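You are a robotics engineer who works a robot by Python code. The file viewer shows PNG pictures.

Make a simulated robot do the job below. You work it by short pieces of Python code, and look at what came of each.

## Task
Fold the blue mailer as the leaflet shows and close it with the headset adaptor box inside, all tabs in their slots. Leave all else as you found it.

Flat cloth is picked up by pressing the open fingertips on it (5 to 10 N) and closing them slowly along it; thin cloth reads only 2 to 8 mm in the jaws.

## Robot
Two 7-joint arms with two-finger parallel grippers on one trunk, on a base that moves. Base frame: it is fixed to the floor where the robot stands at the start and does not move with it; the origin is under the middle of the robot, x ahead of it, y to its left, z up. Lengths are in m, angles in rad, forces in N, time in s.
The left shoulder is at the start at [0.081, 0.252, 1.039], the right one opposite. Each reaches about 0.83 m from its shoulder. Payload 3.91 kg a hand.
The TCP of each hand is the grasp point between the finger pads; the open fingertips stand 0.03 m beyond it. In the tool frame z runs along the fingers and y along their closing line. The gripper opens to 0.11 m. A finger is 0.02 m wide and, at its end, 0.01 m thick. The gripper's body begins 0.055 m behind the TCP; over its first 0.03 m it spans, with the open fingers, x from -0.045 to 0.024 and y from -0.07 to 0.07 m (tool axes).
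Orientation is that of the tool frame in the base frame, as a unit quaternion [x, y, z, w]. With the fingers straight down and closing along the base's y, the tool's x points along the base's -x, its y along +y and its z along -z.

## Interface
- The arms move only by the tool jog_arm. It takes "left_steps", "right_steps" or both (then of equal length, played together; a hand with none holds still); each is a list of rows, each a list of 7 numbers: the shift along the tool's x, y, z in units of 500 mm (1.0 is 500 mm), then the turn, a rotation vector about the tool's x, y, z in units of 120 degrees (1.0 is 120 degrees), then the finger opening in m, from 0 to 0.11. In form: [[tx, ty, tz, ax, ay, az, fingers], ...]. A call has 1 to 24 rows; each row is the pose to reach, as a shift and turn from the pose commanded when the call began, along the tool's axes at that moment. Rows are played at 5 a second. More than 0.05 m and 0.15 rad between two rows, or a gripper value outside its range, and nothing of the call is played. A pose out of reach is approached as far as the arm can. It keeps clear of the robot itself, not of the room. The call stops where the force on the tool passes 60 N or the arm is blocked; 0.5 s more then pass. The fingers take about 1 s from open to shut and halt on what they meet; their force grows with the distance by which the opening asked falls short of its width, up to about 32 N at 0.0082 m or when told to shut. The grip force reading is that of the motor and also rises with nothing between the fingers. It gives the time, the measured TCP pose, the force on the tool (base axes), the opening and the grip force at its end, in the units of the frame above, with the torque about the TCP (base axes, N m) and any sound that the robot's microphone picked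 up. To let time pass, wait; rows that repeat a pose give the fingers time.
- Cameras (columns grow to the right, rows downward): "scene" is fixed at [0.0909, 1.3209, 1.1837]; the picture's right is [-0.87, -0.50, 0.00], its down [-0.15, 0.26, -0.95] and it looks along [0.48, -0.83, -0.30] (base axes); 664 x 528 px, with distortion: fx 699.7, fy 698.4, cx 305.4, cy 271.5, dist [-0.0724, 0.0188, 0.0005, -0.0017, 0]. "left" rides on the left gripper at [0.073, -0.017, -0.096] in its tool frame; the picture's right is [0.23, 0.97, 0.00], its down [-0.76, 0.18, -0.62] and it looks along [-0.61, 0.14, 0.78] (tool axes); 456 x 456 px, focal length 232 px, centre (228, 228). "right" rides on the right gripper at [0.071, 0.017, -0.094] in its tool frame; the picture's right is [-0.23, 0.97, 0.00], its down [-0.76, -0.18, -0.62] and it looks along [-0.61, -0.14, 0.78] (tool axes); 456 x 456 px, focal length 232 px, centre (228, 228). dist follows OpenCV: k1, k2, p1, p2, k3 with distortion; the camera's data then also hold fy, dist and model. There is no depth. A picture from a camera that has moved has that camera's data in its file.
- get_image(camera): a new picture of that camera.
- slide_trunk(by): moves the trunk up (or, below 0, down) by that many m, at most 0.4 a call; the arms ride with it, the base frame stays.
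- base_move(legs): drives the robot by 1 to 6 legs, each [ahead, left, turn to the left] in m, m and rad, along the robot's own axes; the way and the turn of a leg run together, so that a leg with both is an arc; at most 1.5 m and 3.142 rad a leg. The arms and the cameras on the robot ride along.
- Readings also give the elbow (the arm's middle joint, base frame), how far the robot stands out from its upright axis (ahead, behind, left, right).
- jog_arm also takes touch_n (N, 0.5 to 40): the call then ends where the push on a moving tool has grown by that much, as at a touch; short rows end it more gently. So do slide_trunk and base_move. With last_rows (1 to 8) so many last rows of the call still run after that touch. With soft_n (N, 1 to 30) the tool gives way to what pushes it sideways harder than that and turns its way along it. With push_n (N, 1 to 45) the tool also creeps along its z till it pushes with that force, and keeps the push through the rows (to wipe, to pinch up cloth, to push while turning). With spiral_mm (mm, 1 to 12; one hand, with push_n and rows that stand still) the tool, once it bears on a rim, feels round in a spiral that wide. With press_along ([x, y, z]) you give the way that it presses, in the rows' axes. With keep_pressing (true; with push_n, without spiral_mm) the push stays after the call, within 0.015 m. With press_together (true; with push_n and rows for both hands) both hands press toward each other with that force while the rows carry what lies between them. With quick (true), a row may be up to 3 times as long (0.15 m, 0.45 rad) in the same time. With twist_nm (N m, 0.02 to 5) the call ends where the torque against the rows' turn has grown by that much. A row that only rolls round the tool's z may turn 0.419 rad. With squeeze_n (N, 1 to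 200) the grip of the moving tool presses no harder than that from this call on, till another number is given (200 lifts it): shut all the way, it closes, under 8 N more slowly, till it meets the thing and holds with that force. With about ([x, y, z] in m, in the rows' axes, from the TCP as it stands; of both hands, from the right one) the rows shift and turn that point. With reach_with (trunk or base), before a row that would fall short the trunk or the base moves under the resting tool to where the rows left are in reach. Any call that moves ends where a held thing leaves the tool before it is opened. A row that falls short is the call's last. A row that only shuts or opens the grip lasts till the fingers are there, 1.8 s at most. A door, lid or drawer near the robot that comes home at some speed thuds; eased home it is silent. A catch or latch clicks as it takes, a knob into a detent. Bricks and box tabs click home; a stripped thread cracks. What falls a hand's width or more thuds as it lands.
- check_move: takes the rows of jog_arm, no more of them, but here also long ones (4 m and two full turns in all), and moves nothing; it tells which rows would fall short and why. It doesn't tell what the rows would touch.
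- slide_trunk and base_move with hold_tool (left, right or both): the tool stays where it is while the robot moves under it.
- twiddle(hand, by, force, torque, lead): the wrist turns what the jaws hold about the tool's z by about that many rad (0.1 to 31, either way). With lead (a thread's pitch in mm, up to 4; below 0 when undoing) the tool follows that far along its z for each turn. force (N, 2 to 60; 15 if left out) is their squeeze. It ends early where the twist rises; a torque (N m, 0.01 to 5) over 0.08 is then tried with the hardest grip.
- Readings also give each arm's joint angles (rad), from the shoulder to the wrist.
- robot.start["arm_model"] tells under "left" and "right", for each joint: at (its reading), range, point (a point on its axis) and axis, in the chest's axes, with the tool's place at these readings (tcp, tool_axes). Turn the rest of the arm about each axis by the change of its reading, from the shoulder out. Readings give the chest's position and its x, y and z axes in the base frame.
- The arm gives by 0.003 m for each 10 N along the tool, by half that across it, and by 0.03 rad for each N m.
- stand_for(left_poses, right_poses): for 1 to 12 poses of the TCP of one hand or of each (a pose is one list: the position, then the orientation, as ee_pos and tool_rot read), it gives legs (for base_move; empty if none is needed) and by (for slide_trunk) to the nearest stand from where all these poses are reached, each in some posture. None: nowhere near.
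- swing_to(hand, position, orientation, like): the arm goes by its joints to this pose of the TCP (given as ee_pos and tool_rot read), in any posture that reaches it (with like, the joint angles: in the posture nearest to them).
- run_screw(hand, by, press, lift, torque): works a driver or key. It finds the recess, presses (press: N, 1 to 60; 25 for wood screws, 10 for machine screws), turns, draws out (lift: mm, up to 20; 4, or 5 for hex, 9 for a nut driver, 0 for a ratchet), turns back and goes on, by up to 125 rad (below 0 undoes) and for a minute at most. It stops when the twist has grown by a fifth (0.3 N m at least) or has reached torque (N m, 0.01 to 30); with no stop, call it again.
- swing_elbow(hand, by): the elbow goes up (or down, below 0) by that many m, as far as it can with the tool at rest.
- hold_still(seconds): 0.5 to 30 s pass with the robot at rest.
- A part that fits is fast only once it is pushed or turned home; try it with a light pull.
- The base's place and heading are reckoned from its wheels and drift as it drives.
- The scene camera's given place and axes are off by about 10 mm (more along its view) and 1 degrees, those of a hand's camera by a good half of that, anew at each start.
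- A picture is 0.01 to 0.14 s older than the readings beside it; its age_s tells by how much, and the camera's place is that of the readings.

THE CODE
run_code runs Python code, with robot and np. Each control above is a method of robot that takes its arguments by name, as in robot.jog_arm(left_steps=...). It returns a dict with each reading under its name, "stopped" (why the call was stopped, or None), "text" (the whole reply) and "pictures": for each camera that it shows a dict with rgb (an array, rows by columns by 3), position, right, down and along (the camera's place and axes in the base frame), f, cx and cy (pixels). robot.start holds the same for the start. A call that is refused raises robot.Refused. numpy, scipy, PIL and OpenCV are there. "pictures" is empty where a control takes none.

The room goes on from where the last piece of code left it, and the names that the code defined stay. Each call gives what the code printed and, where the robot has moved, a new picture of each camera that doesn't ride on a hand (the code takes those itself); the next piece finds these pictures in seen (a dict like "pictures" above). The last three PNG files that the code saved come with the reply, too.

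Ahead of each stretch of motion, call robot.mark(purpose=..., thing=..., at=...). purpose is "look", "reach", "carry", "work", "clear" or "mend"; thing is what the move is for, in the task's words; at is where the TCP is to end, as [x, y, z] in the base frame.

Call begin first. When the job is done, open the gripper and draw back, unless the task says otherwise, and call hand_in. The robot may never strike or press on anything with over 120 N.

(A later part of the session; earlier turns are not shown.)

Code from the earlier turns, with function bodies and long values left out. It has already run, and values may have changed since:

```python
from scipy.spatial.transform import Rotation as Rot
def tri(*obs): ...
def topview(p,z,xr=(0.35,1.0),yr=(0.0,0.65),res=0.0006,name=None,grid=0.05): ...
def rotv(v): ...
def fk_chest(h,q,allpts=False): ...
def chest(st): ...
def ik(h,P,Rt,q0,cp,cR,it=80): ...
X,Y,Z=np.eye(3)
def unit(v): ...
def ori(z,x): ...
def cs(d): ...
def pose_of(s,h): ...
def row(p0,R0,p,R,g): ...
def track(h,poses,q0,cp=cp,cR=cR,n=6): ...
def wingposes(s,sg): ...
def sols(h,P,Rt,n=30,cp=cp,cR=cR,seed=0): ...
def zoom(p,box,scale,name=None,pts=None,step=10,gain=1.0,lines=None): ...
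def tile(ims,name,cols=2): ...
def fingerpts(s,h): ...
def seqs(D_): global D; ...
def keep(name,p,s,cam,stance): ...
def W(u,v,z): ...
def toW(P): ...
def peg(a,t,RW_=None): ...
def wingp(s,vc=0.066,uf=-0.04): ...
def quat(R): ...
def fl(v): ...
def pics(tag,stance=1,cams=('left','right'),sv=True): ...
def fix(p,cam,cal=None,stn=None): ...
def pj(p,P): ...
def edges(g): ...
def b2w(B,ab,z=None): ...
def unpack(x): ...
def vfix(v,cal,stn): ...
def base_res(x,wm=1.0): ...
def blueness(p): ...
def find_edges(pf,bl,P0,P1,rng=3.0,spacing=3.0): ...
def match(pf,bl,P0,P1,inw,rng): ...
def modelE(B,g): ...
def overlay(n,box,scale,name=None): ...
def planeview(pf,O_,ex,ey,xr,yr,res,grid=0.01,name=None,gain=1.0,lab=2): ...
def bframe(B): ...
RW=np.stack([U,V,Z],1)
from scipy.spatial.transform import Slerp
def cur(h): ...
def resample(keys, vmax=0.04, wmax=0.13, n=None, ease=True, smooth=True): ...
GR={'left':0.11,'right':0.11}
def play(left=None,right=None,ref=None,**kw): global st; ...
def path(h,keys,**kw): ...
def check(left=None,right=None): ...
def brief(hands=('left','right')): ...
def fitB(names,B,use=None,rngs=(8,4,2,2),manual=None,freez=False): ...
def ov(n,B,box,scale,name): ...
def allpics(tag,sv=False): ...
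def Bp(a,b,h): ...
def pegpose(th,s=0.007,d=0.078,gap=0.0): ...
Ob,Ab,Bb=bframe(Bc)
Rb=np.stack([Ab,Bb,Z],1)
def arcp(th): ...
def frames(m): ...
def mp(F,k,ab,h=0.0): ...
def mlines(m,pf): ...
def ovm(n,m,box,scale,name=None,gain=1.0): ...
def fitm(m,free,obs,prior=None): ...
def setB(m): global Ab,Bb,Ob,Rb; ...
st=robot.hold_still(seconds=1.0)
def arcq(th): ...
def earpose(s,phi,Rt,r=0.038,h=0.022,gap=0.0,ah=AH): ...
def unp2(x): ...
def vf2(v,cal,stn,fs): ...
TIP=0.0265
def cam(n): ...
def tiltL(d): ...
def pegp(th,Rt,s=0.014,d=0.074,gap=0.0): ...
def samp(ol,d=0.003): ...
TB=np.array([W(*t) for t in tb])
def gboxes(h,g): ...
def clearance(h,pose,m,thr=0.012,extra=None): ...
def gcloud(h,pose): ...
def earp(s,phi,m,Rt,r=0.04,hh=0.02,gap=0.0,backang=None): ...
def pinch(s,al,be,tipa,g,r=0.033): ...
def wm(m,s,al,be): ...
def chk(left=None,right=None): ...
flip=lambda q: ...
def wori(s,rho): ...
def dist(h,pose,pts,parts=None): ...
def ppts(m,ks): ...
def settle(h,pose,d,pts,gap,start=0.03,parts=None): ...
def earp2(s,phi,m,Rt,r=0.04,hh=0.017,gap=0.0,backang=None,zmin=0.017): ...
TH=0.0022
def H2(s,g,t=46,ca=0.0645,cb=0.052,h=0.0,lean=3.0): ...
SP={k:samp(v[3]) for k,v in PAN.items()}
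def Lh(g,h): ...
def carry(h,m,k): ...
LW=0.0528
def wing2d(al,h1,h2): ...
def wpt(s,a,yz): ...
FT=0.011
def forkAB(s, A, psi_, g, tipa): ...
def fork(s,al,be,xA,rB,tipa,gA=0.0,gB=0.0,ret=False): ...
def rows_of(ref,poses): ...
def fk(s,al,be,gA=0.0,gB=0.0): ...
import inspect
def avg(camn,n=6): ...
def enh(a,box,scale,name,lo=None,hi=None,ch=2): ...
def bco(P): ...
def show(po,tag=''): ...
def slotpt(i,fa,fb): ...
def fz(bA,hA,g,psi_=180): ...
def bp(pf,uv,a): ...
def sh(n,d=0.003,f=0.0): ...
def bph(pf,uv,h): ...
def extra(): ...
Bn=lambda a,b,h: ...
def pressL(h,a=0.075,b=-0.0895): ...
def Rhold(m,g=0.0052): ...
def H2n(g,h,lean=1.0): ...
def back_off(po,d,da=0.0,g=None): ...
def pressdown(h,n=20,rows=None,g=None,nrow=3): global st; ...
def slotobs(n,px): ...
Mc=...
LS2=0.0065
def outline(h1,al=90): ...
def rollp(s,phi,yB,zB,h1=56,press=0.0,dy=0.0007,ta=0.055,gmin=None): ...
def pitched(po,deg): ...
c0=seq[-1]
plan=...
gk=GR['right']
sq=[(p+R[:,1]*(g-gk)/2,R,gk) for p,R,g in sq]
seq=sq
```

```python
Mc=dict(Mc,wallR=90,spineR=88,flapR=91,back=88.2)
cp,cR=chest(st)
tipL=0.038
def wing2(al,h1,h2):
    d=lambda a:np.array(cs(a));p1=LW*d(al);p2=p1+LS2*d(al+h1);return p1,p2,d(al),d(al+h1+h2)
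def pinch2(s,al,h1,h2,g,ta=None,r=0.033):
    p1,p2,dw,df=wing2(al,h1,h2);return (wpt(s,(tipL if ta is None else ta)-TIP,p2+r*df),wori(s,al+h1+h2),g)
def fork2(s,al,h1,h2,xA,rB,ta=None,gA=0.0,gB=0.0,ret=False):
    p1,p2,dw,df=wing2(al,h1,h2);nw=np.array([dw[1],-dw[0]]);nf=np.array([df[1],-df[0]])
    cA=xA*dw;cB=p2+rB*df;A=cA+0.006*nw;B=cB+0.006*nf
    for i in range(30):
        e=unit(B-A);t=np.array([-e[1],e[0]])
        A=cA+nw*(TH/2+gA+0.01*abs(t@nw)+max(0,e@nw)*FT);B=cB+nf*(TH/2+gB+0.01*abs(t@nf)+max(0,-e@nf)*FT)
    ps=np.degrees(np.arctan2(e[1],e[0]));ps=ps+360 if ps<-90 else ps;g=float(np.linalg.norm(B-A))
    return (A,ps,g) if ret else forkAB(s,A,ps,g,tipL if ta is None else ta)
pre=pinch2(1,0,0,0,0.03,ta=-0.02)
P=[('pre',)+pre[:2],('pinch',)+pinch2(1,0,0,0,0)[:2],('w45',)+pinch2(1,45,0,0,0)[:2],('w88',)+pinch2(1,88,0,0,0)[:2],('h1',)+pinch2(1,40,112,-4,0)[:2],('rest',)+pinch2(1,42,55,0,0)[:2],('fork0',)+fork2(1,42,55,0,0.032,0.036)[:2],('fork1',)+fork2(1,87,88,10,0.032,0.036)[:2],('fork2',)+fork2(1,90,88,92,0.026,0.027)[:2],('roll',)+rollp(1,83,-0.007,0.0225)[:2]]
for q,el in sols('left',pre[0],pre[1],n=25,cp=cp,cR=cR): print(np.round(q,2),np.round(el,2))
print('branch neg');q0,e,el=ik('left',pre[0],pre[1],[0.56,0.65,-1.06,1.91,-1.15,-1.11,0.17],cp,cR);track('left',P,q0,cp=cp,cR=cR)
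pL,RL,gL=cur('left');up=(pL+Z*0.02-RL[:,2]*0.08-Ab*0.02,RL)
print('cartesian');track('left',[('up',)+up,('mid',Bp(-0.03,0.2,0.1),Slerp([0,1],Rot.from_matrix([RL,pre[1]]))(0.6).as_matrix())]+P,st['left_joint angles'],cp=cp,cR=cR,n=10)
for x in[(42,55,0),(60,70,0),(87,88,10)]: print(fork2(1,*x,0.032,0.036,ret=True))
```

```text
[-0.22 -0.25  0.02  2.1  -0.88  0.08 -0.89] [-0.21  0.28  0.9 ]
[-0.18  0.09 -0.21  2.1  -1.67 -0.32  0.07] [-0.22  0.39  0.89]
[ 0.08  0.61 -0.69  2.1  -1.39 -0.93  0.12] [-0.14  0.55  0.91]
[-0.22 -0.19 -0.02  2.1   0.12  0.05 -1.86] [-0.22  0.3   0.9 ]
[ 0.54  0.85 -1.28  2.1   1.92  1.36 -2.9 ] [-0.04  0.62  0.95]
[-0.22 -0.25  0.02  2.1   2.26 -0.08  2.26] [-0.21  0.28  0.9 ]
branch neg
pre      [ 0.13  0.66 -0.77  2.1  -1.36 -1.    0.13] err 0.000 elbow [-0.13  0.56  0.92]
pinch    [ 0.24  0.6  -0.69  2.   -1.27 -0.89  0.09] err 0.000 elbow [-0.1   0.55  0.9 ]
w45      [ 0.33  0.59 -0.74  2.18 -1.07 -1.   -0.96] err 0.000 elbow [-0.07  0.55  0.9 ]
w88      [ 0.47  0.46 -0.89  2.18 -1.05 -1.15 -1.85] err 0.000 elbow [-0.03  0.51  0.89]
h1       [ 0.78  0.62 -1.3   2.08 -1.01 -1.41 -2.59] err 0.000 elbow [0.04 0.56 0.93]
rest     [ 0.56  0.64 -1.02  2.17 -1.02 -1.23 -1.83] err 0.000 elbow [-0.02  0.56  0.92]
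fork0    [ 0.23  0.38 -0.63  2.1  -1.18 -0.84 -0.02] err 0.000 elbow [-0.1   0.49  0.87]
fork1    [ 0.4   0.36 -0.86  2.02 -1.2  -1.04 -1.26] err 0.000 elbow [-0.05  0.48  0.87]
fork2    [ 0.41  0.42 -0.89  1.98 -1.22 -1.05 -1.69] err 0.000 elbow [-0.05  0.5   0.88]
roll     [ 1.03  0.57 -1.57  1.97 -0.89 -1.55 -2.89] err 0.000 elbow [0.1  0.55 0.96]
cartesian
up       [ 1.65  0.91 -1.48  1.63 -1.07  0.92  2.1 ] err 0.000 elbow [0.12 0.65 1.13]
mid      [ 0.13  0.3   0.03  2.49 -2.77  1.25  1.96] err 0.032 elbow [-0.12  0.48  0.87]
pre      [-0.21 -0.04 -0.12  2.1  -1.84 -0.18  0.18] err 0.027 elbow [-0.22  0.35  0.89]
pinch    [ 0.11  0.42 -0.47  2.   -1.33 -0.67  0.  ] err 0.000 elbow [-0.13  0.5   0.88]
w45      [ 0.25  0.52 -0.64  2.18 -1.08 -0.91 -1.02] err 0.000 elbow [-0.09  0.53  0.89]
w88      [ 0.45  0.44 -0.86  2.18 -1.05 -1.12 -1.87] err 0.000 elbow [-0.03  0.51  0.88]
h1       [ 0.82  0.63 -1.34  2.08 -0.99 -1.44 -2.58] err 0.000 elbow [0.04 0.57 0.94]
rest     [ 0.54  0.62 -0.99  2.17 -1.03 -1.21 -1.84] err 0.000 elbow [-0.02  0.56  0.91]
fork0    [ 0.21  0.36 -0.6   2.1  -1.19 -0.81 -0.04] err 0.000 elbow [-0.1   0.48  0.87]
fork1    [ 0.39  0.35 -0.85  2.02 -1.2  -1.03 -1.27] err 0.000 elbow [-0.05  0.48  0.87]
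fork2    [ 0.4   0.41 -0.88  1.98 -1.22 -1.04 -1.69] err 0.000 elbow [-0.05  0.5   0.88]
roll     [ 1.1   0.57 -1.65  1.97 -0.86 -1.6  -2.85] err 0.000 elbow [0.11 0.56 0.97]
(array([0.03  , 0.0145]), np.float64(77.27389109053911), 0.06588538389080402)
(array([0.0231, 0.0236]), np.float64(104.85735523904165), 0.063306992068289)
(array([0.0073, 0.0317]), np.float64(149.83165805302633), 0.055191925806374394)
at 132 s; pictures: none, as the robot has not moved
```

```python
def fkb(h,q): p,R=fk_chest(h,q);return cR@p+cp,cR@R
def swingcheck(h,qa,qb,g,m,others=None,n=12):
    for t in np.linspace(0,1,n):
        q=np.array(qa)*(1-t)+np.array(qb)*t;p,R=fkb(h,q);_,_,pts,_=fk_chest(h,q,True);pts=pts@cR.T+cp
        print(round(t,2),'W',np.round(toW(p),3),'z',np.round(RW.T@R[:,2],2),'wrist',np.round(toW(pts[5]),2),clearance(h,(p,R,g),m,0.04,others)[:90])
RhoF=gcloud('right',rollp(-1,0,-0.0085,0.005))
up=(pL+Z*0.035-RL[:,2]*0.085-Ab*0.03,RL,0.078)
qu,e,_=ik('left',up[0],up[1],st['left_joint angles'],cp,cR);print(np.round(qu,2),e)
end=(pre[0]+Z*0.02+Bb*0.01,pre[1])
qe,e,el=ik('left',end[0],end[1],[0.6,0.85,-1.28,2.1,-1.2,-1.36,0.2],cp,cR);print(np.round(qe,2),e,el)
swingcheck('left',qu,qe,0.05,Mc,{'R':RhoF})
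```

```text
[ 1.75  0.95 -1.58  1.7  -1.01  0.89  2.11] 1.6519238476732098e-16
[ 0.28  0.81 -0.95  2.17 -1.26 -1.17  0.15] 1.3314504121198357e-16 [-0.0941  0.6051  0.943 ]
0.0 W [0.029 0.241 0.973] z [ 0.04 -0.73 -0.69] wrist [0.02 0.38 1.1 ] tip+/lid:34.9
0.09 W [0.027 0.212 0.951] z [ 0.12 -0.8  -0.59] wrist [0.   0.36 1.06] tip+/lid:28.7 tip+/earL:29.2 fing+/lid:31.8 tip+/back:38.7
0.18 W [0.023 0.189 0.935] z [ 0.21 -0.84 -0.49] wrist [-0.02  0.35  1.03] fing+/lid:32.0 tip+/lid:32.1 fing+/earL:33.9 tip+/earL:34.2 cam/flapL:34.3 cam/table:36.5 
0.27 W [0.018 0.171 0.923] z [ 0.32 -0.87 -0.38] wrist [-0.04  0.34  1.  ] cam/flapL:8.6 cam/table:11.6 tip-/base:32.7 tip-/table:34.7 cam/spineL:35.4 tip+/lid:37.3 
0.36 W [0.012 0.161 0.915] z [ 0.43 -0.86 -0.27] wrist [-0.07  0.32  0.97] cam/flapL:-5.3 cam/table:-0.2 cam/spineL:13.6 cam/wallL:18.7 body/wallL:22.7 tip-/base:23.
0.45 W [0.005 0.159 0.91 ] z [ 0.54 -0.82 -0.18] wrist [-0.1   0.31  0.94] cam/flapL:-13.5 cam/table:-0.3 cam/spineL:0.9 cam/wallL:5.7 body/base:7.2 body/wallL:12.8 
0.55 W [-0.003  0.164  0.905] z [ 0.66 -0.75 -0.09] wrist [-0.13  0.31  0.92] cam/flapL:-15.5 body/base:6.1 cam/spineL:7.3 cam/table:9.1 cam/wallL:9.8 fing-/base:11.3 b
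0.64 W [-0.013  0.178  0.901] z [ 0.77 -0.63 -0.03] wrist [-0.16  0.3   0.91] cam/flapL:-1.8 fing-/base:5.5 tip-/base:8.9 tip-/table:10.9 fing-/wallL:13.2 body/wallL:17
0.73 W [-0.026  0.2    0.895] z [ 0.87 -0.49  0.01] wrist [-0.19  0.29  0.89] fing-/base:-0.5 fing-/wallL:-0.3 tip-/base:3.8 tip-/wallL:5.5 tip-/table:7.2 fing-/table:2
0.82 W [-0.043  0.228  0.889] z [ 0.95 -0.32  0.03] wrist [-0.22  0.29  0.88] tip-/wallL:-2.2 tip-/base:2.9 fing-/wallL:3.6 fing-/base:7.7 tip-/table:16.7 fing-/spineL:
0.91 W [-0.066  0.261  0.882] z [ 0.99 -0.13  0.02] wrist [-0.25  0.29  0.88] tip-/wallL:2.0 tip-/flapL:4.4 tip-/spineL:4.5 fing-/wallL:26.5 fing-/flapL:28.5 fing-/spin
1.0 W [-0.096  0.298  0.874] z [ 1.    0.08 -0.  ] wrist [-0.29  0.28  0.87] tip-/flapL:34.8
at 132 s; pictures: none, as the robot has not moved
```

```python
Fm=frames(Mc);OBS=np.concatenate([SP[k]@Fm[k][0].T+Fm[k][1] for k in SP]+[TB,RhoF])
def swingmin(h,qa,qb,g,obs,n=14):
    d=1;L=0;pp=None
    for t in np.linspace(0,1,n):
        q=np.array(qa)*(1-t)+np.array(qb)*t;p,R=fkb(h,q);d=min(d,dist(h,(p,R,g),obs))
        if pp is not None: L+=np.linalg.norm(p-pp)
        pp=p
    return d,L
res=[]
for dz,da,db in[(0.05,-0.05,0.0),(0.07,-0.05,0.02),(0.09,-0.06,0.02),(0.05,-0.08,0.03),(0.07,-0.09,0.04),(0.11,-0.06,0.03)]:
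    S=(pL+Z*dz-RL[:,2]*0.085+Ab*da+Bb*db,RL);qs,e,_=ik('left',S[0],S[1],st['left_joint angles'],cp,cR)
    for ez,eb in[(0.03,0.01),(0.05,0.01),(0.07,0.01)]:
        E=(pre[0]+Z*ez+Bb*eb,pre[1]);qe,e,_=ik('left',E[0],E[1],[0.6,0.85,-1.28,2.1,-1.2,-1.36,0.2],cp,cR)
        d,L=swingmin('left',qs,qe,0.06,OBS);print((dz,da,db),ez,round(d,3),round(L,3),np.round(qs,2),np.round(qe,2))
```

```text
(0.05, -0.05, 0.0) 0.03 -0.006 0.282 [ 1.78  1.   -1.59  1.79 -1.03  0.88  2.17] [ 0.28  0.82 -0.94  2.21 -1.24 -1.17  0.12]
(0.05, -0.05, 0.0) 0.05 0.004 0.278 [ 1.78  1.   -1.59  1.79 -1.03  0.88  2.17] [ 0.29  0.84 -0.92  2.27 -1.19 -1.18  0.06]
(0.05, -0.05, 0.0) 0.07 0.017 0.278 [ 1.78  1.   -1.59  1.79 -1.03  0.88  2.17] [ 0.29  0.85 -0.9   2.33 -1.15 -1.19  0.  ]
(0.07, -0.05, 0.02) 0.03 -0.001 0.292 [ 1.81  1.04 -1.56  1.8  -1.    0.94  2.16] [ 0.28  0.82 -0.94  2.21 -1.24 -1.17  0.12]
(0.07, -0.05, 0.02) 0.05 0.009 0.287 [ 1.81  1.04 -1.56  1.8  -1.    0.94  2.16] [ 0.29  0.84 -0.92  2.27 -1.19 -1.18  0.06]
(0.07, -0.05, 0.02) 0.07 0.023 0.284 [ 1.81  1.04 -1.56  1.8  -1.    0.94  2.16] [ 0.29  0.85 -0.9   2.33 -1.15 -1.19  0.  ]
(0.09, -0.06, 0.02) 0.03 0.004 0.301 [ 1.85  1.07 -1.56  1.85 -1.    0.95  2.21] [ 0.28  0.82 -0.94  2.21 -1.24 -1.17  0.12]
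(0.09, -0.06, 0.02) 0.05 0.018 0.293 [ 1.85  1.07 -1.56  1.85 -1.    0.95  2.21] [ 0.29  0.84 -0.92  2.27 -1.19 -1.18  0.06]
(0.09, -0.06, 0.02) 0.07 0.032 0.288 [ 1.85  1.07 -1.56  1.85 -1.    0.95  2.21] [ 0.29  0.85 -0.9   2.33 -1.15 -1.19  0.  ]
(0.05, -0.08, 0.03) 0.03 0.005 0.267 [ 1.74  1.12 -1.55  1.91 -1.05  0.89  2.16] [ 0.28  0.82 -0.94  2.21 -1.24 -1.17  0.12]
(0.05, -0.08, 0.03) 0.05 0.015 0.263 [ 1.74  1.12 -1.55  1.91 -1.05  0.89  2.16] [ 0.29  0.84 -0.92  2.27 -1.19 -1.18  0.06]
(0.05, -0.08, 0.03) 0.07 0.027 0.263 [ 1.74  1.12 -1.55  1.91 -1.05  0.89  2.16] [ 0.29  0.85 -0.9   2.33 -1.15 -1.19  0.  ]
(0.07, -0.09, 0.04) 0.03 0.009 0.277 [ 1.77  1.17 -1.53  1.95 -1.03  0.92  2.18] [ 0.28  0.82 -0.94  2.21 -1.24 -1.17  0.12]
(0.07, -0.09, 0.04) 0.05 0.025 0.27 [ 1.77  1.17 -1.53  1.95 -1.03  0.92  2.18] [ 0.29  0.84 -0.92  2.27 -1.19 -1.18  0.06]
(0.07, -0.09, 0.04) 0.07 0.037 0.267 [ 1.77  1.17 -1.53  1.95 -1.03  0.92  2.18] [ 0.29  0.85 -0.9   2.33 -1.15 -1.19  0.  ]
(0.11, -0.06, 0.03) 0.03 0.006 0.316 [ 1.88  1.09 -1.54  1.85 -0.97  1.    2.21] [ 0.28  0.82 -0.94  2.21 -1.24 -1.17  0.12]
(0.11, -0.06, 0.03) 0.05 0.022 0.307 [ 1.88  1.09 -1.54  1.85 -0.97  1.    2.21] [ 0.29  0.84 -0.92  2.27 -1.19 -1.18  0.06]
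(0.11, -0.06, 0.03) 0.07 0.037 0.3 [ 1.88  1.09 -1.54  1.85 -0.97  1.    2.21] [ 0.29  0.85 -0.9   2.33 -1.15 -1.19  0.  ]
at 132 s; pictures: none, as the robot has not moved
```

```python
c0=seq[-1]
def wider(po,d): p,R,g=po;return (p+R[:,1]*d/2,R,g+d)
sq=[(c0[0]+Z*0.008,c0[1],0.041)]
for phi,yB,zB,pt in[(76,-0.011,0.022,2.5),(68,-0.012,0.021,2),(60,-0.012,0.020,1.5),(52,-0.012,0.019,1),(44,-0.012,0.018,0.5),(36,-0.012,0.017,0),(28,-0.012,0.014,0),(20,-0.012,0.012,0),(12,-0.012,0.009,0),(5,-0.012,0.007,0)]:
    sq.append(pitched(wider(rollp(-1,phi,yB,zB,85),0.004),pt))
cRh=forkAB(-1,(0.0011+0.0003,0.0155),180,0.0092,0.055)
sq+=[(cRh[0],cRh[1],0.013),(cRh[0],cRh[1],0.0)]
for p_ in sq: print(round(p_[2],4),clearance('right',p_,Mc,0.003))
print(chk(right=sq))
robot.mark(purpose='reach',thing='finished right wall of the blue mailer, gripped to hold it',at=[float(x) for x in sq[-1][0]])
play(right=sq,ref={'right':c0});seq=sq
brief();extra();allpics('45');show(cur('right'),'meas');show(sq[-1],'cmd')
zoom(S45,(380,110,530,310),5,'c.png',gain=1.6)
zoom(R45,(160,80,290,280),5,'a.png',gain=1.9)
```

```text
0.041 fing-/flapR:-2.2 tip-/flapR:-1.3 fing-/base:0.3 tip+/spineR:0.7 tip+/flapR:0.9 tip+/wallR:1.1 fing+/spineR:1.8 fing+/wallR:1.8 fing-/table:2.1 fing+/flapR:2.2 tip-/base:3.0
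0.0371 fing-/flapR:1.4 tip-/flapR:2.4
0.0391 fing-/flapR:2.5
0.0395 fing-/flapR:2.5
0.0391 fing-/flapR:2.6
0.0379 fing-/flapR:2.7
0.0341 fing-/flapR:2.8
0.0287 fing-/flapR:2.9
0.0248 
0.0215 
0.0188 
0.013 fing-/flapR:1.8 tip-/flapR:1.8 fing+/wallR:2.2 tip+/wallR:2.2
0.0 fing-/flapR:-4.7 tip-/flapR:-4.6 fing+/wallR:-4.3 tip+/wallR:-4.3 fing-/wallR:2.1 tip-/wallR:2.1 fing+/flapR:2.2 tip+/flapR:2.2
every row is in reach
t 135.1 stopped None {}
  left W [0.0631 0.1814 0.8793] z [ 0.0407 -0.725  -0.6875] F(W) [-0.6027  0.8756 20.6   ] T [-0.39, 0.59, -0.05] open 0.0612 grip 0.2 q [ 1.86  0.65 -2.02  1.44 -0.62  0.62  1.77]
  right W [0.0005 0.0174 0.8711] z [0.9961 0.088  0.    ] F(W) [ 0.8611 -2.1139  1.1   ] T [-0.07, -0.04, 0.14] open 0.0089 grip 32.0 q [ 0.92  0.41 -1.44  1.79 -1.   -1.26 -1.48]
[]
meas abh [ 0.028  -0.0916  0.0158] y [ 0.011 -1.     0.   ] g 0.0089 padA [ 0.0281 -0.096   0.0158] padB [ 0.028  -0.0871  0.0158]
cmd abh [ 0.0285 -0.0905  0.0144] y [-0. -1. -0.] g 0.0 padA [ 0.0285 -0.0905  0.0144] padB [ 0.0285 -0.0905  0.0144]
at 135 s; pictures: scene, c.png, a.png
```

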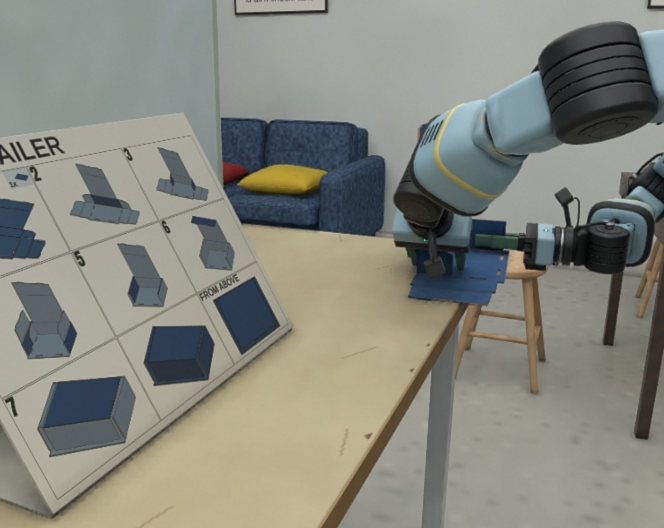

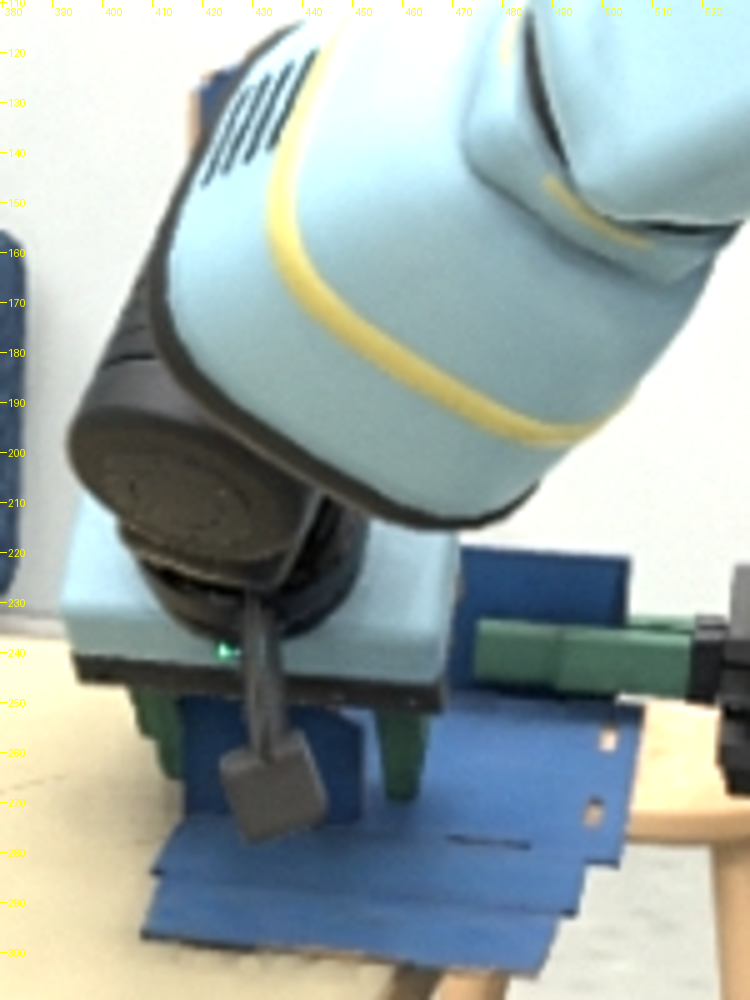

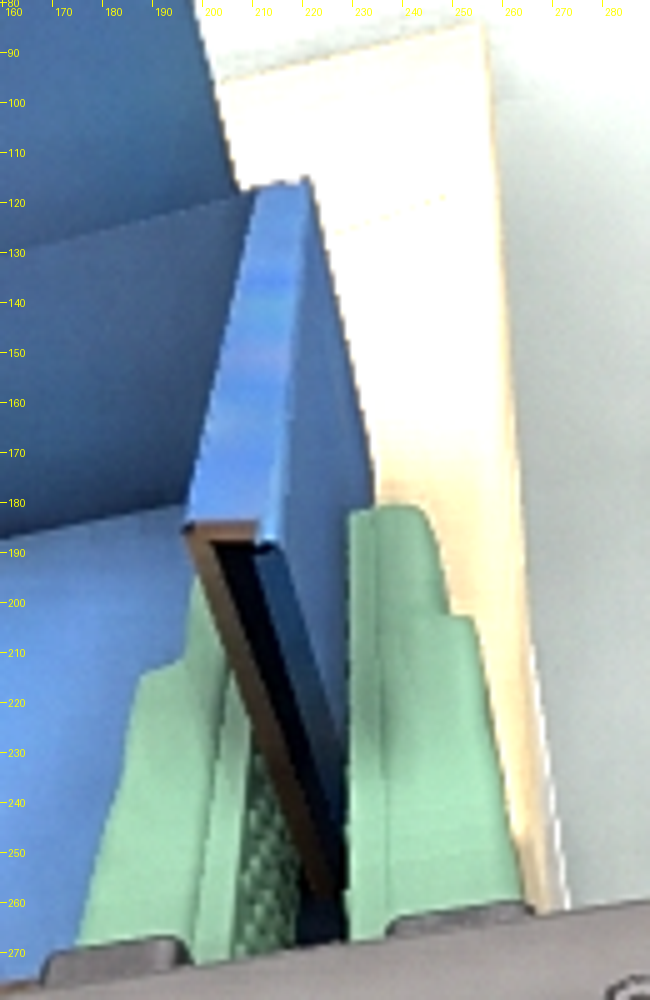

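```python
pL,RL,gL=cur('left')
k1=(pL+Z*0.009,RL,GR['left']);k2=(pL+Z*0.016+Ab*0.003,RL,0.076);k3=(pL+Z*0.024-RL[:,2]*0.075+Ab*0.003,RL,0.076)
S=(pL+Z*0.08-RL[:,2]*0.085-Ab*0.09+Bb*0.04,RL,0.03)
sL=[k1,k2]+resample([k2,k3,S],vmax=0.035)
print([clearance('left',(p[0]-Z*0.008,p[1],p[2]),Mc,0.004) for p in sL])
robot.mark(purpose='clear',thing='back wall of the blue mailer',at=[float(x) for x in S[0]])
play(left=sL)
brief(('left',))
E=(pre[0]+Z*0.07+Bb*0.01,pre[1]);qe,e,_=ik('left',E[0],E[1],[0.6,0.85,-1.28,2.1,-1.2,-1.36,0.2],cp,cR)
print(swingmin('left',st['left_joint angles'],qe,0.03,OBS));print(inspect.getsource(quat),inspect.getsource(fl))
allpics('46')
ovm('S46',Mc,(380,110,530,310),5,'c.png',gain=1.6)
ovm('L46',Mc,(0,0,456,300),2.4,'a.png',gain=1.5)
```

```text
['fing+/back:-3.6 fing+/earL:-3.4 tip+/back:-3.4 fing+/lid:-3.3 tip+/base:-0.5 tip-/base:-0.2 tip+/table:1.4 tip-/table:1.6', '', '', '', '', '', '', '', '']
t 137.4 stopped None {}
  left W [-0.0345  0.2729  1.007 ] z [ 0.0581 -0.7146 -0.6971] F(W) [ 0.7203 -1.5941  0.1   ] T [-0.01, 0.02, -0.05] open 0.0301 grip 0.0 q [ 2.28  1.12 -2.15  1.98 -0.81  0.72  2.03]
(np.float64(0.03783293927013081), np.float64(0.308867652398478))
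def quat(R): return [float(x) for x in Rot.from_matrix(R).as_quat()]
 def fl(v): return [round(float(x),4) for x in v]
at 137 s; pictures: scene, c.png, a.png
```

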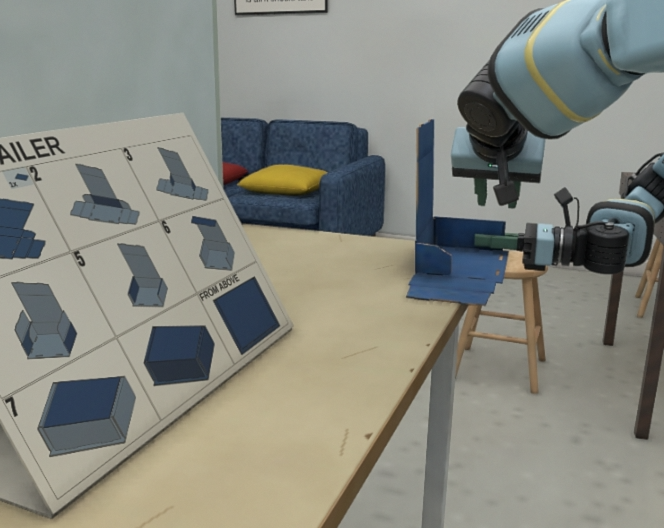

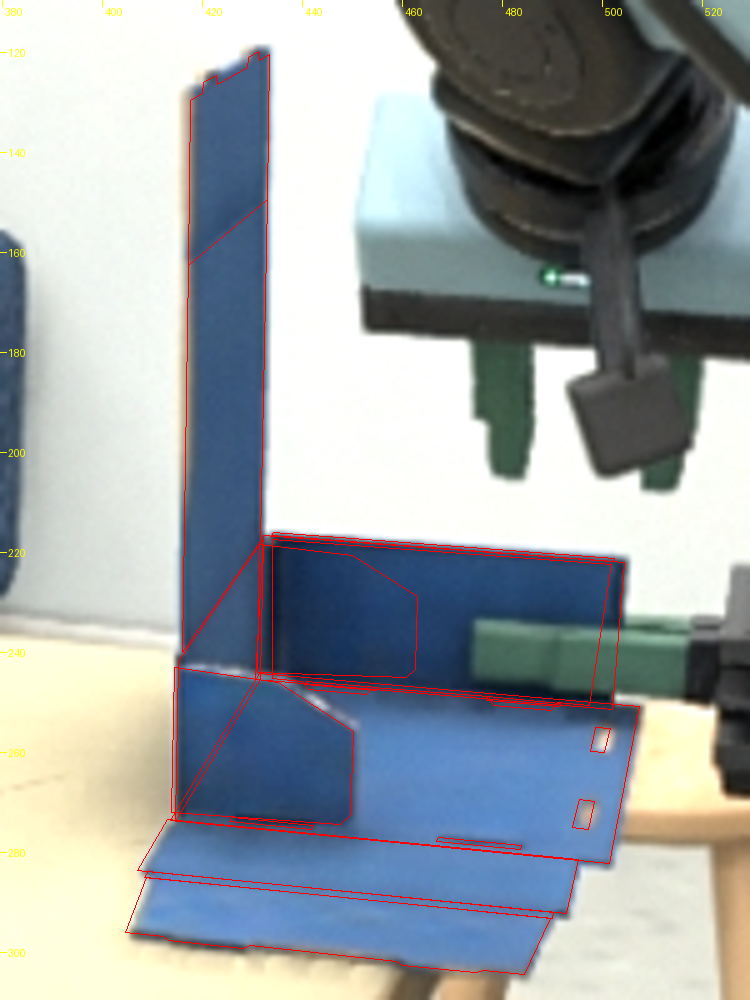

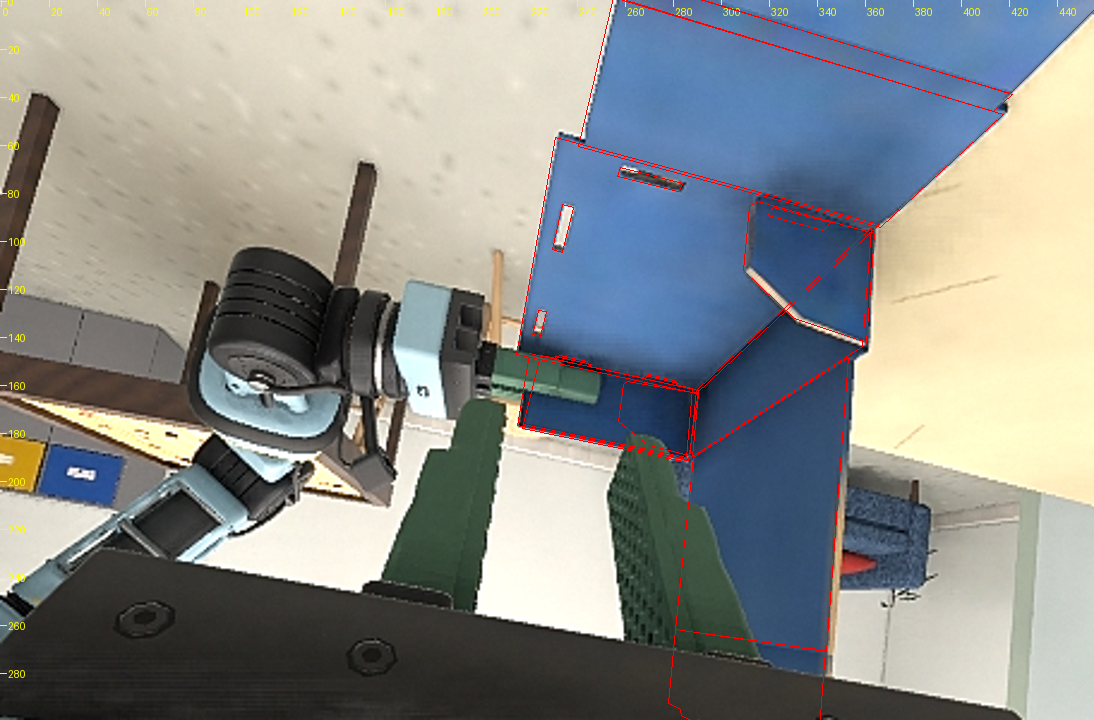

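```python
robot.mark(purpose='reach',thing='left roll-over flap of the blue mailer',at=fl(pinch2(1,0,0,0,0)[0]))
st=robot.swing_to(hand='left',position=fl(E[0]),orientation=quat(E[1]),like=[float(x) for x in qe])
brief();extra();allpics('47')
ovm('L47',Mc,(0,0,456,300),2.4,'a.png',gain=1.5)
```

```text
t 142.4 stopped None {}
  left W [-0.0955  0.2983  0.9243] z [0.9972 0.0752 0.0007] F(W) [-0.5844  0.1688 -0.6   ] T [0.02, 0.02, 0.01] open 0.0301 grip 0.1 q [ 0.25  0.84 -0.86  2.34 -1.16 -1.17 -0.01]
  right W [0.0021 0.018  0.8707] z [ 0.9966  0.0823 -0.0014] F(W) [0.7184 0.1176 3.6   ] T [0.0, -0.03, 0.03] open 0.0088 grip 32.0 q [ 0.92  0.4  -1.44  1.79 -1.   -1.27 -1.48]
[]
at 142 s; pictures: scene, a.png
```

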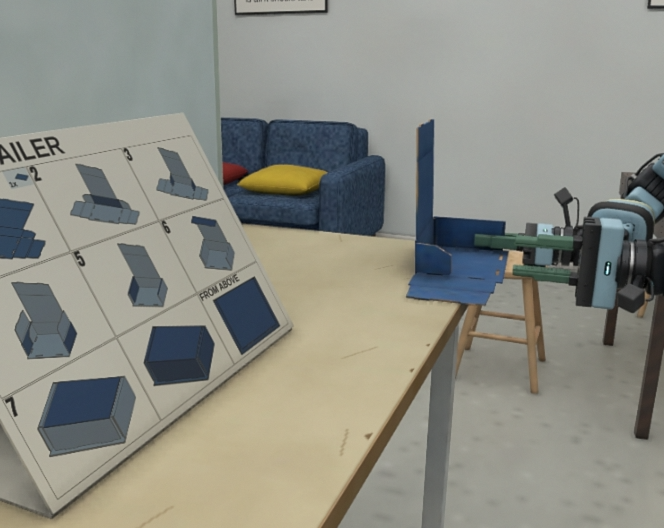

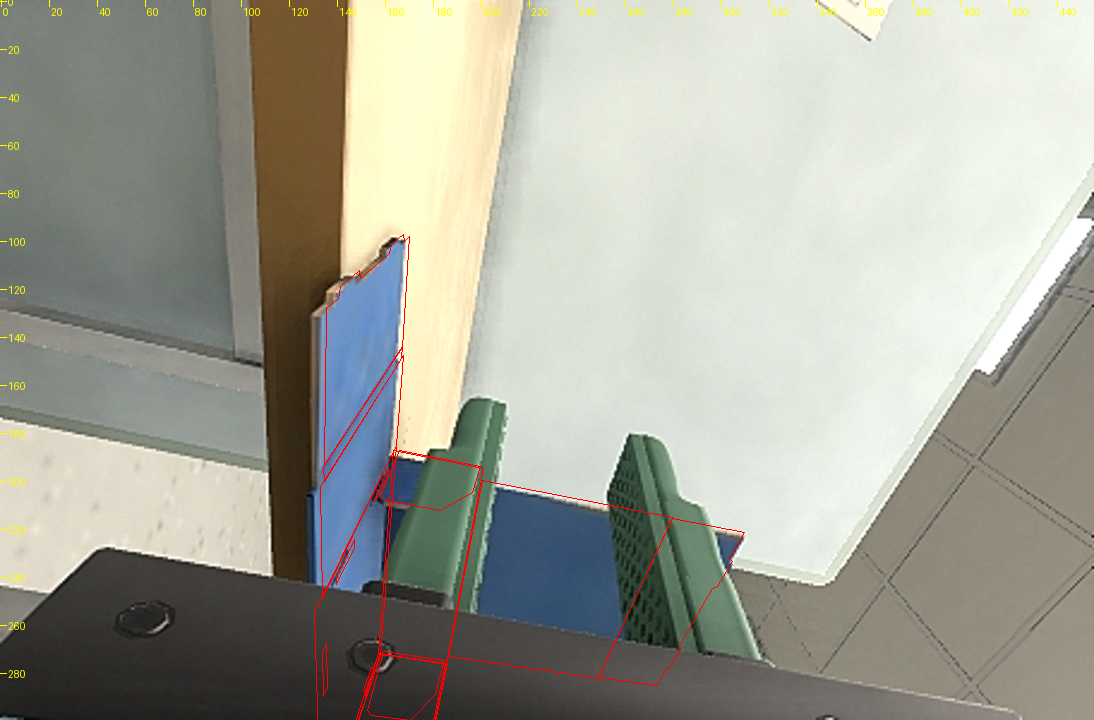

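```python
tg=pinch2(1,0,0,0,0.03)
k1=(pinch2(1,0,0,0,0.03,ta=-0.008)[0]+Z*0.012,tg[1],0.03);k2=(pinch2(1,0,0,0,0.03,ta=0.008)[0]+Z*0.001,tg[1],0.03)
sL=path('left',[k1,k2,tg],vmax=0.02)
print([clearance('left',p,Mc,0.008) for p in sL])
play(left=sL);cL=sL[-1]
brief(('left',));allpics('48');show(cur('left'),'meas');show(tg,'cmd')
ovm('L48',Mc,(140,90,320,290),5,'a.png',gain=1.5)
ovm('S48',Mc,(390,230,560,340),6,'c.png',gain=1.6)
```

```text
['', '', '', '', '', '', '']
t 144.2 stopped None {}
  left W [-0.0366  0.2939  0.8551] z [0.9965 0.0833 0.0017] F(W) [ 0.2864 -0.134   0.4   ] T [0.02, 0.02, 0.03] open 0.0301 grip 0.1 q [ 0.36  0.69 -0.86  2.   -1.22 -1.03  0.14]
meas abh [ 0.0124  0.187  -0.0002] y [-0.002 -0.007  1.   ] g 0.0301 padA [0.0123 0.1869 0.0148] padB [ 0.0124  0.1871 -0.0152]
cmd abh [ 0.0115  0.186  -0.0011] y [0. 0. 1.] g 0.03 padA [0.0115 0.186  0.0139] padB [ 0.0115  0.186  -0.0161]
at 144 s; pictures: scene, a.png, c.png
```

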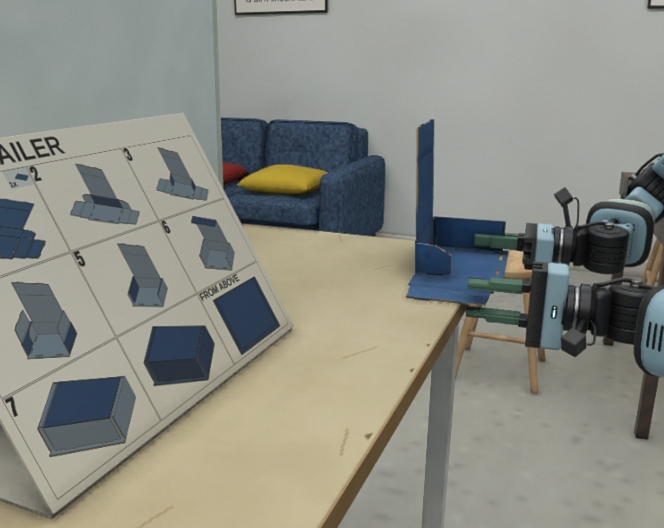

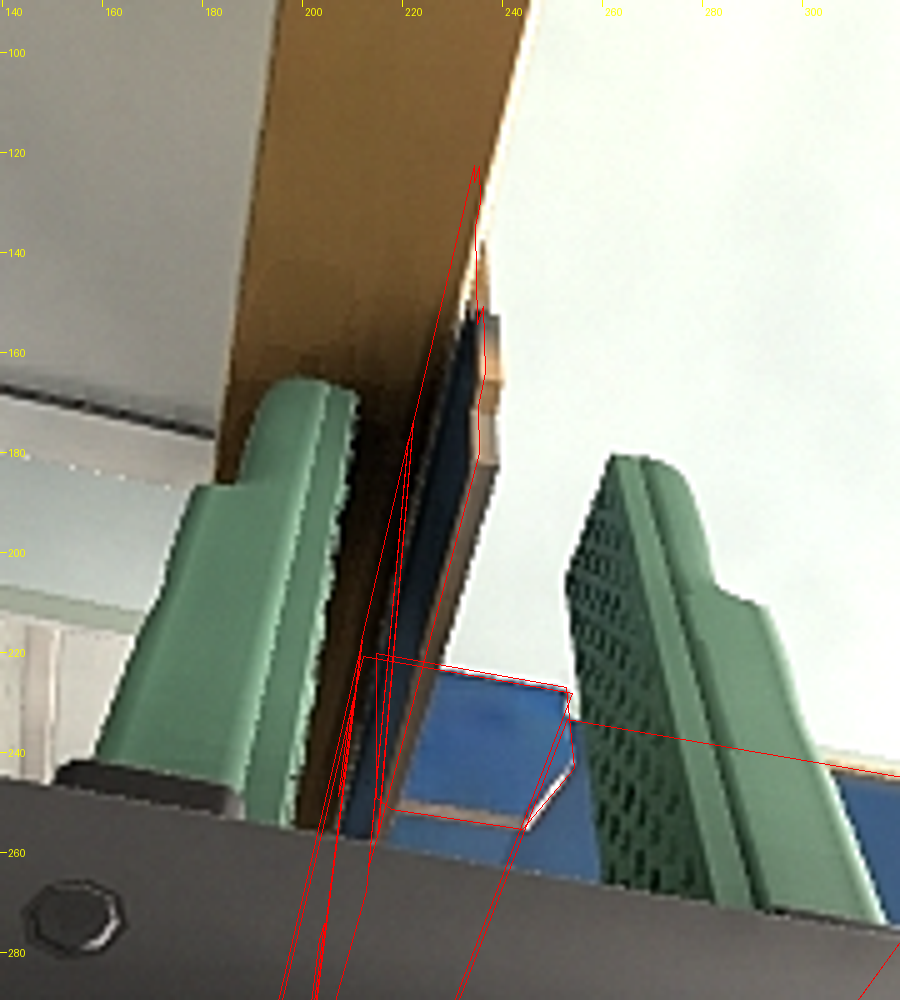

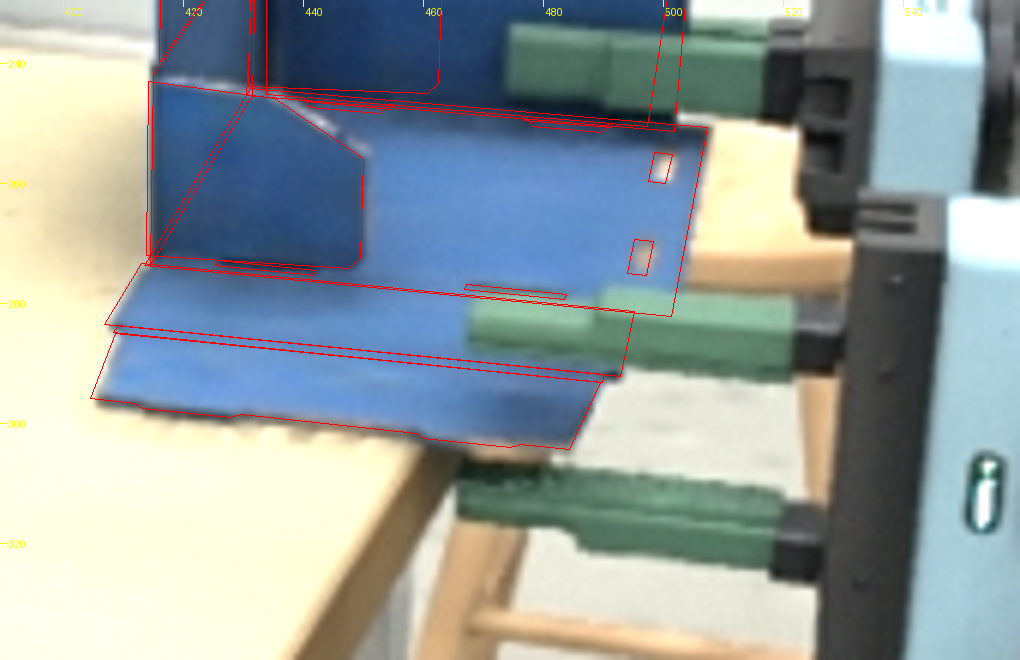

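```python
def off(po,d): return (po[0]+d,po[1],po[2])
p0=off(pinch2(1,0,0,0,0.0),-Z*0.001)
als=[3,9,17,25,33,41,49,57,65,73,80,85,87]
sL=[(p0[0],p0[1],0.016),p0,p0]+[off(pinch2(1,a,0,0,0.0),-Z*0.001) for a in als]
robot.mark(purpose='work',thing='left side wall of the blue mailer, folded up',at=fl(sL[-1][0]))
play(left=sL,ref={'left':cL});cL=sL[-1]
brief();extra();allpics('49');show(cur('left'),'meas');show(cL,'cmd')
m=dict(Mc,wallL=87,earL=89)
ovm('L49',m,(120,90,456,300),3,'a.png',gain=1.5)
ovm('S49',m,(390,180,560,310),6,'c.png',gain=1.6)
ovm('R49',m,(0,80,300,300),3.3,'b.png',gain=1.5)
```

```text
t 148.2 stopped None {}
  left W [-0.0309  0.2054  0.9445] z [0.9965 0.0837 0.0024] F(W) [1.1553 1.2749 1.3   ] T [0.03, -0.01, 0.04] open 0.002 grip 31.8 q [ 0.69  0.58 -1.14  2.18 -1.   -1.36 -1.7 ]
  right W [0.002  0.0176 0.8707] z [0.9965 0.0837 0.0013] F(W) [-0.5593 -1.3443  3.3   ] T [-0.02, -0.05, 0.17] open 0.0088 grip 31.5 q [ 0.92  0.41 -1.44  1.79 -1.   -1.26 -1.48]
[]
meas abh [0.0112 0.0983 0.0892] y [ 0.006 -0.999  0.047] g 0.002 padA [0.0112 0.0973 0.0892] padB [0.0112 0.0993 0.0892]
cmd abh [0.0115 0.0985 0.0901] y [ 0.    -0.999  0.052] g 0.0 padA [0.0115 0.0985 0.0901] padB [0.0115 0.0985 0.0901]
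at 148 s; pictures: scene, a.png, c.png, b.png
```

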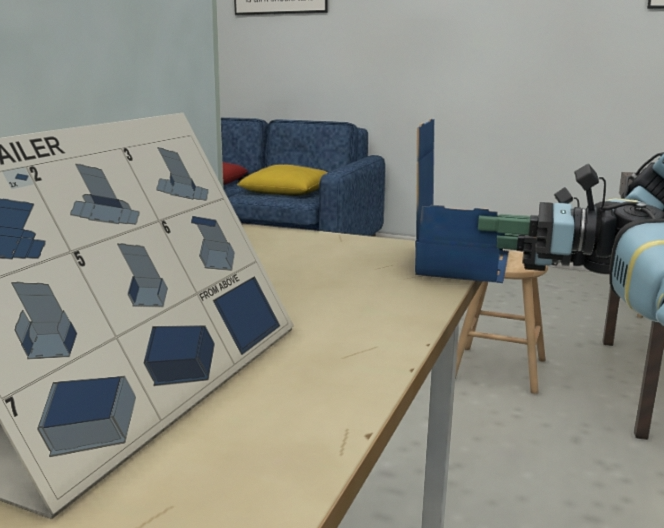

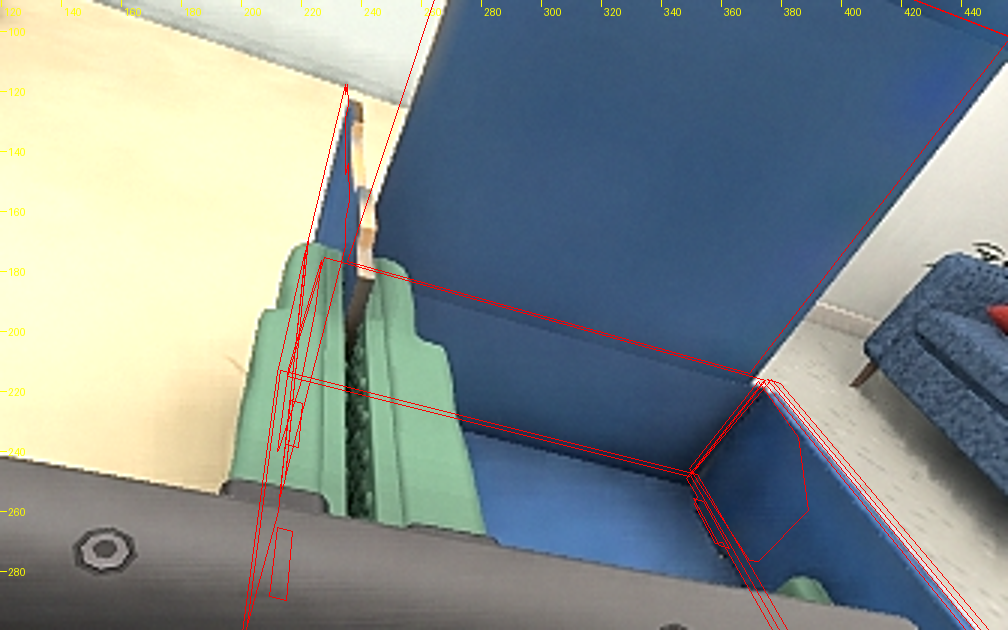

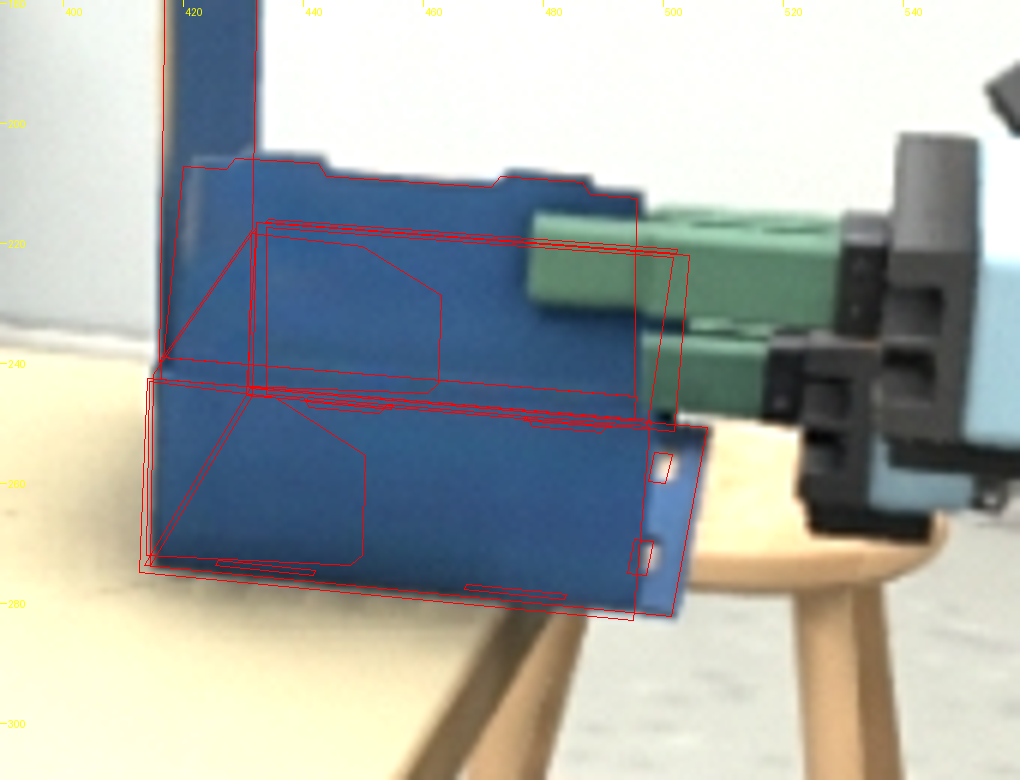

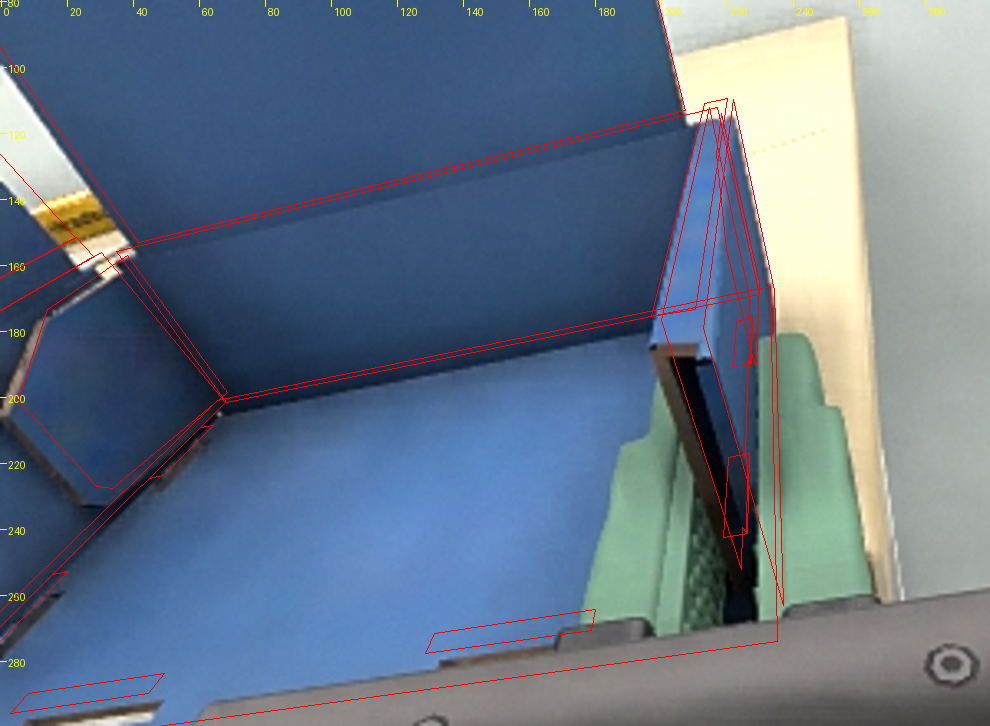

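```python
ts=[0.05,0.16,0.29,0.42,0.55,0.68,0.81,0.93,1.0]
ang=[(87+(40-87)*t,112*t,-4*t) for t in ts]
sL=[off(pinch2(1,*a,0.0),-Z*0.001) for a in ang]
robot.mark(purpose='work',thing='left roll-over flap of the blue mailer, creased at the top of the wall',at=fl(sL[-1][0]))
play(left=sL,ref={'left':cL});cL=sL[-1]
brief();extra();allpics('50');show(cur('left'),'meas');show(cL,'cmd')
m=dict(Mc,wallL=40,spineL=112,flapL=-4,earL=87)
ovm('L50',m,(120,90,456,300),3,'a.png',gain=1.5)
ovm('S50',m,(390,180,560,310),6,'c.png',gain=1.6)
```

```text
t 150.3 stopped None {}
  left W [-0.0325  0.2104  0.9112] z [0.9964 0.0845 0.0112] F(W) [-2.5457  9.2569 11.5   ] T [0.44, -0.04, -0.2] open 0.0024 grip 31.7 q [ 0.82  0.64 -1.35  2.09 -1.   -1.45 -2.59]
  right W [0.0027 0.0177 0.8712] z [0.9965 0.0837 0.0041] F(W) [ 1.9257 -3.3454  3.3   ] T [-0.04, -0.17, 0.13] open 0.0088 grip 32.2 q [ 0.92  0.41 -1.44  1.79 -1.   -1.26 -1.48]
[]
meas abh [0.0101 0.1034 0.0559] y [ 0.013 -0.513 -0.858] g 0.0024 padA [0.0101 0.1028 0.0549] padB [0.01   0.104  0.0569]
cmd abh [0.0115 0.1004 0.0524] y [ 0.    -0.53  -0.848] g 0.0 padA [0.0115 0.1004 0.0524] padB [0.0115 0.1004 0.0524]
at 150 s; pictures: scene, a.png, c.png
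```

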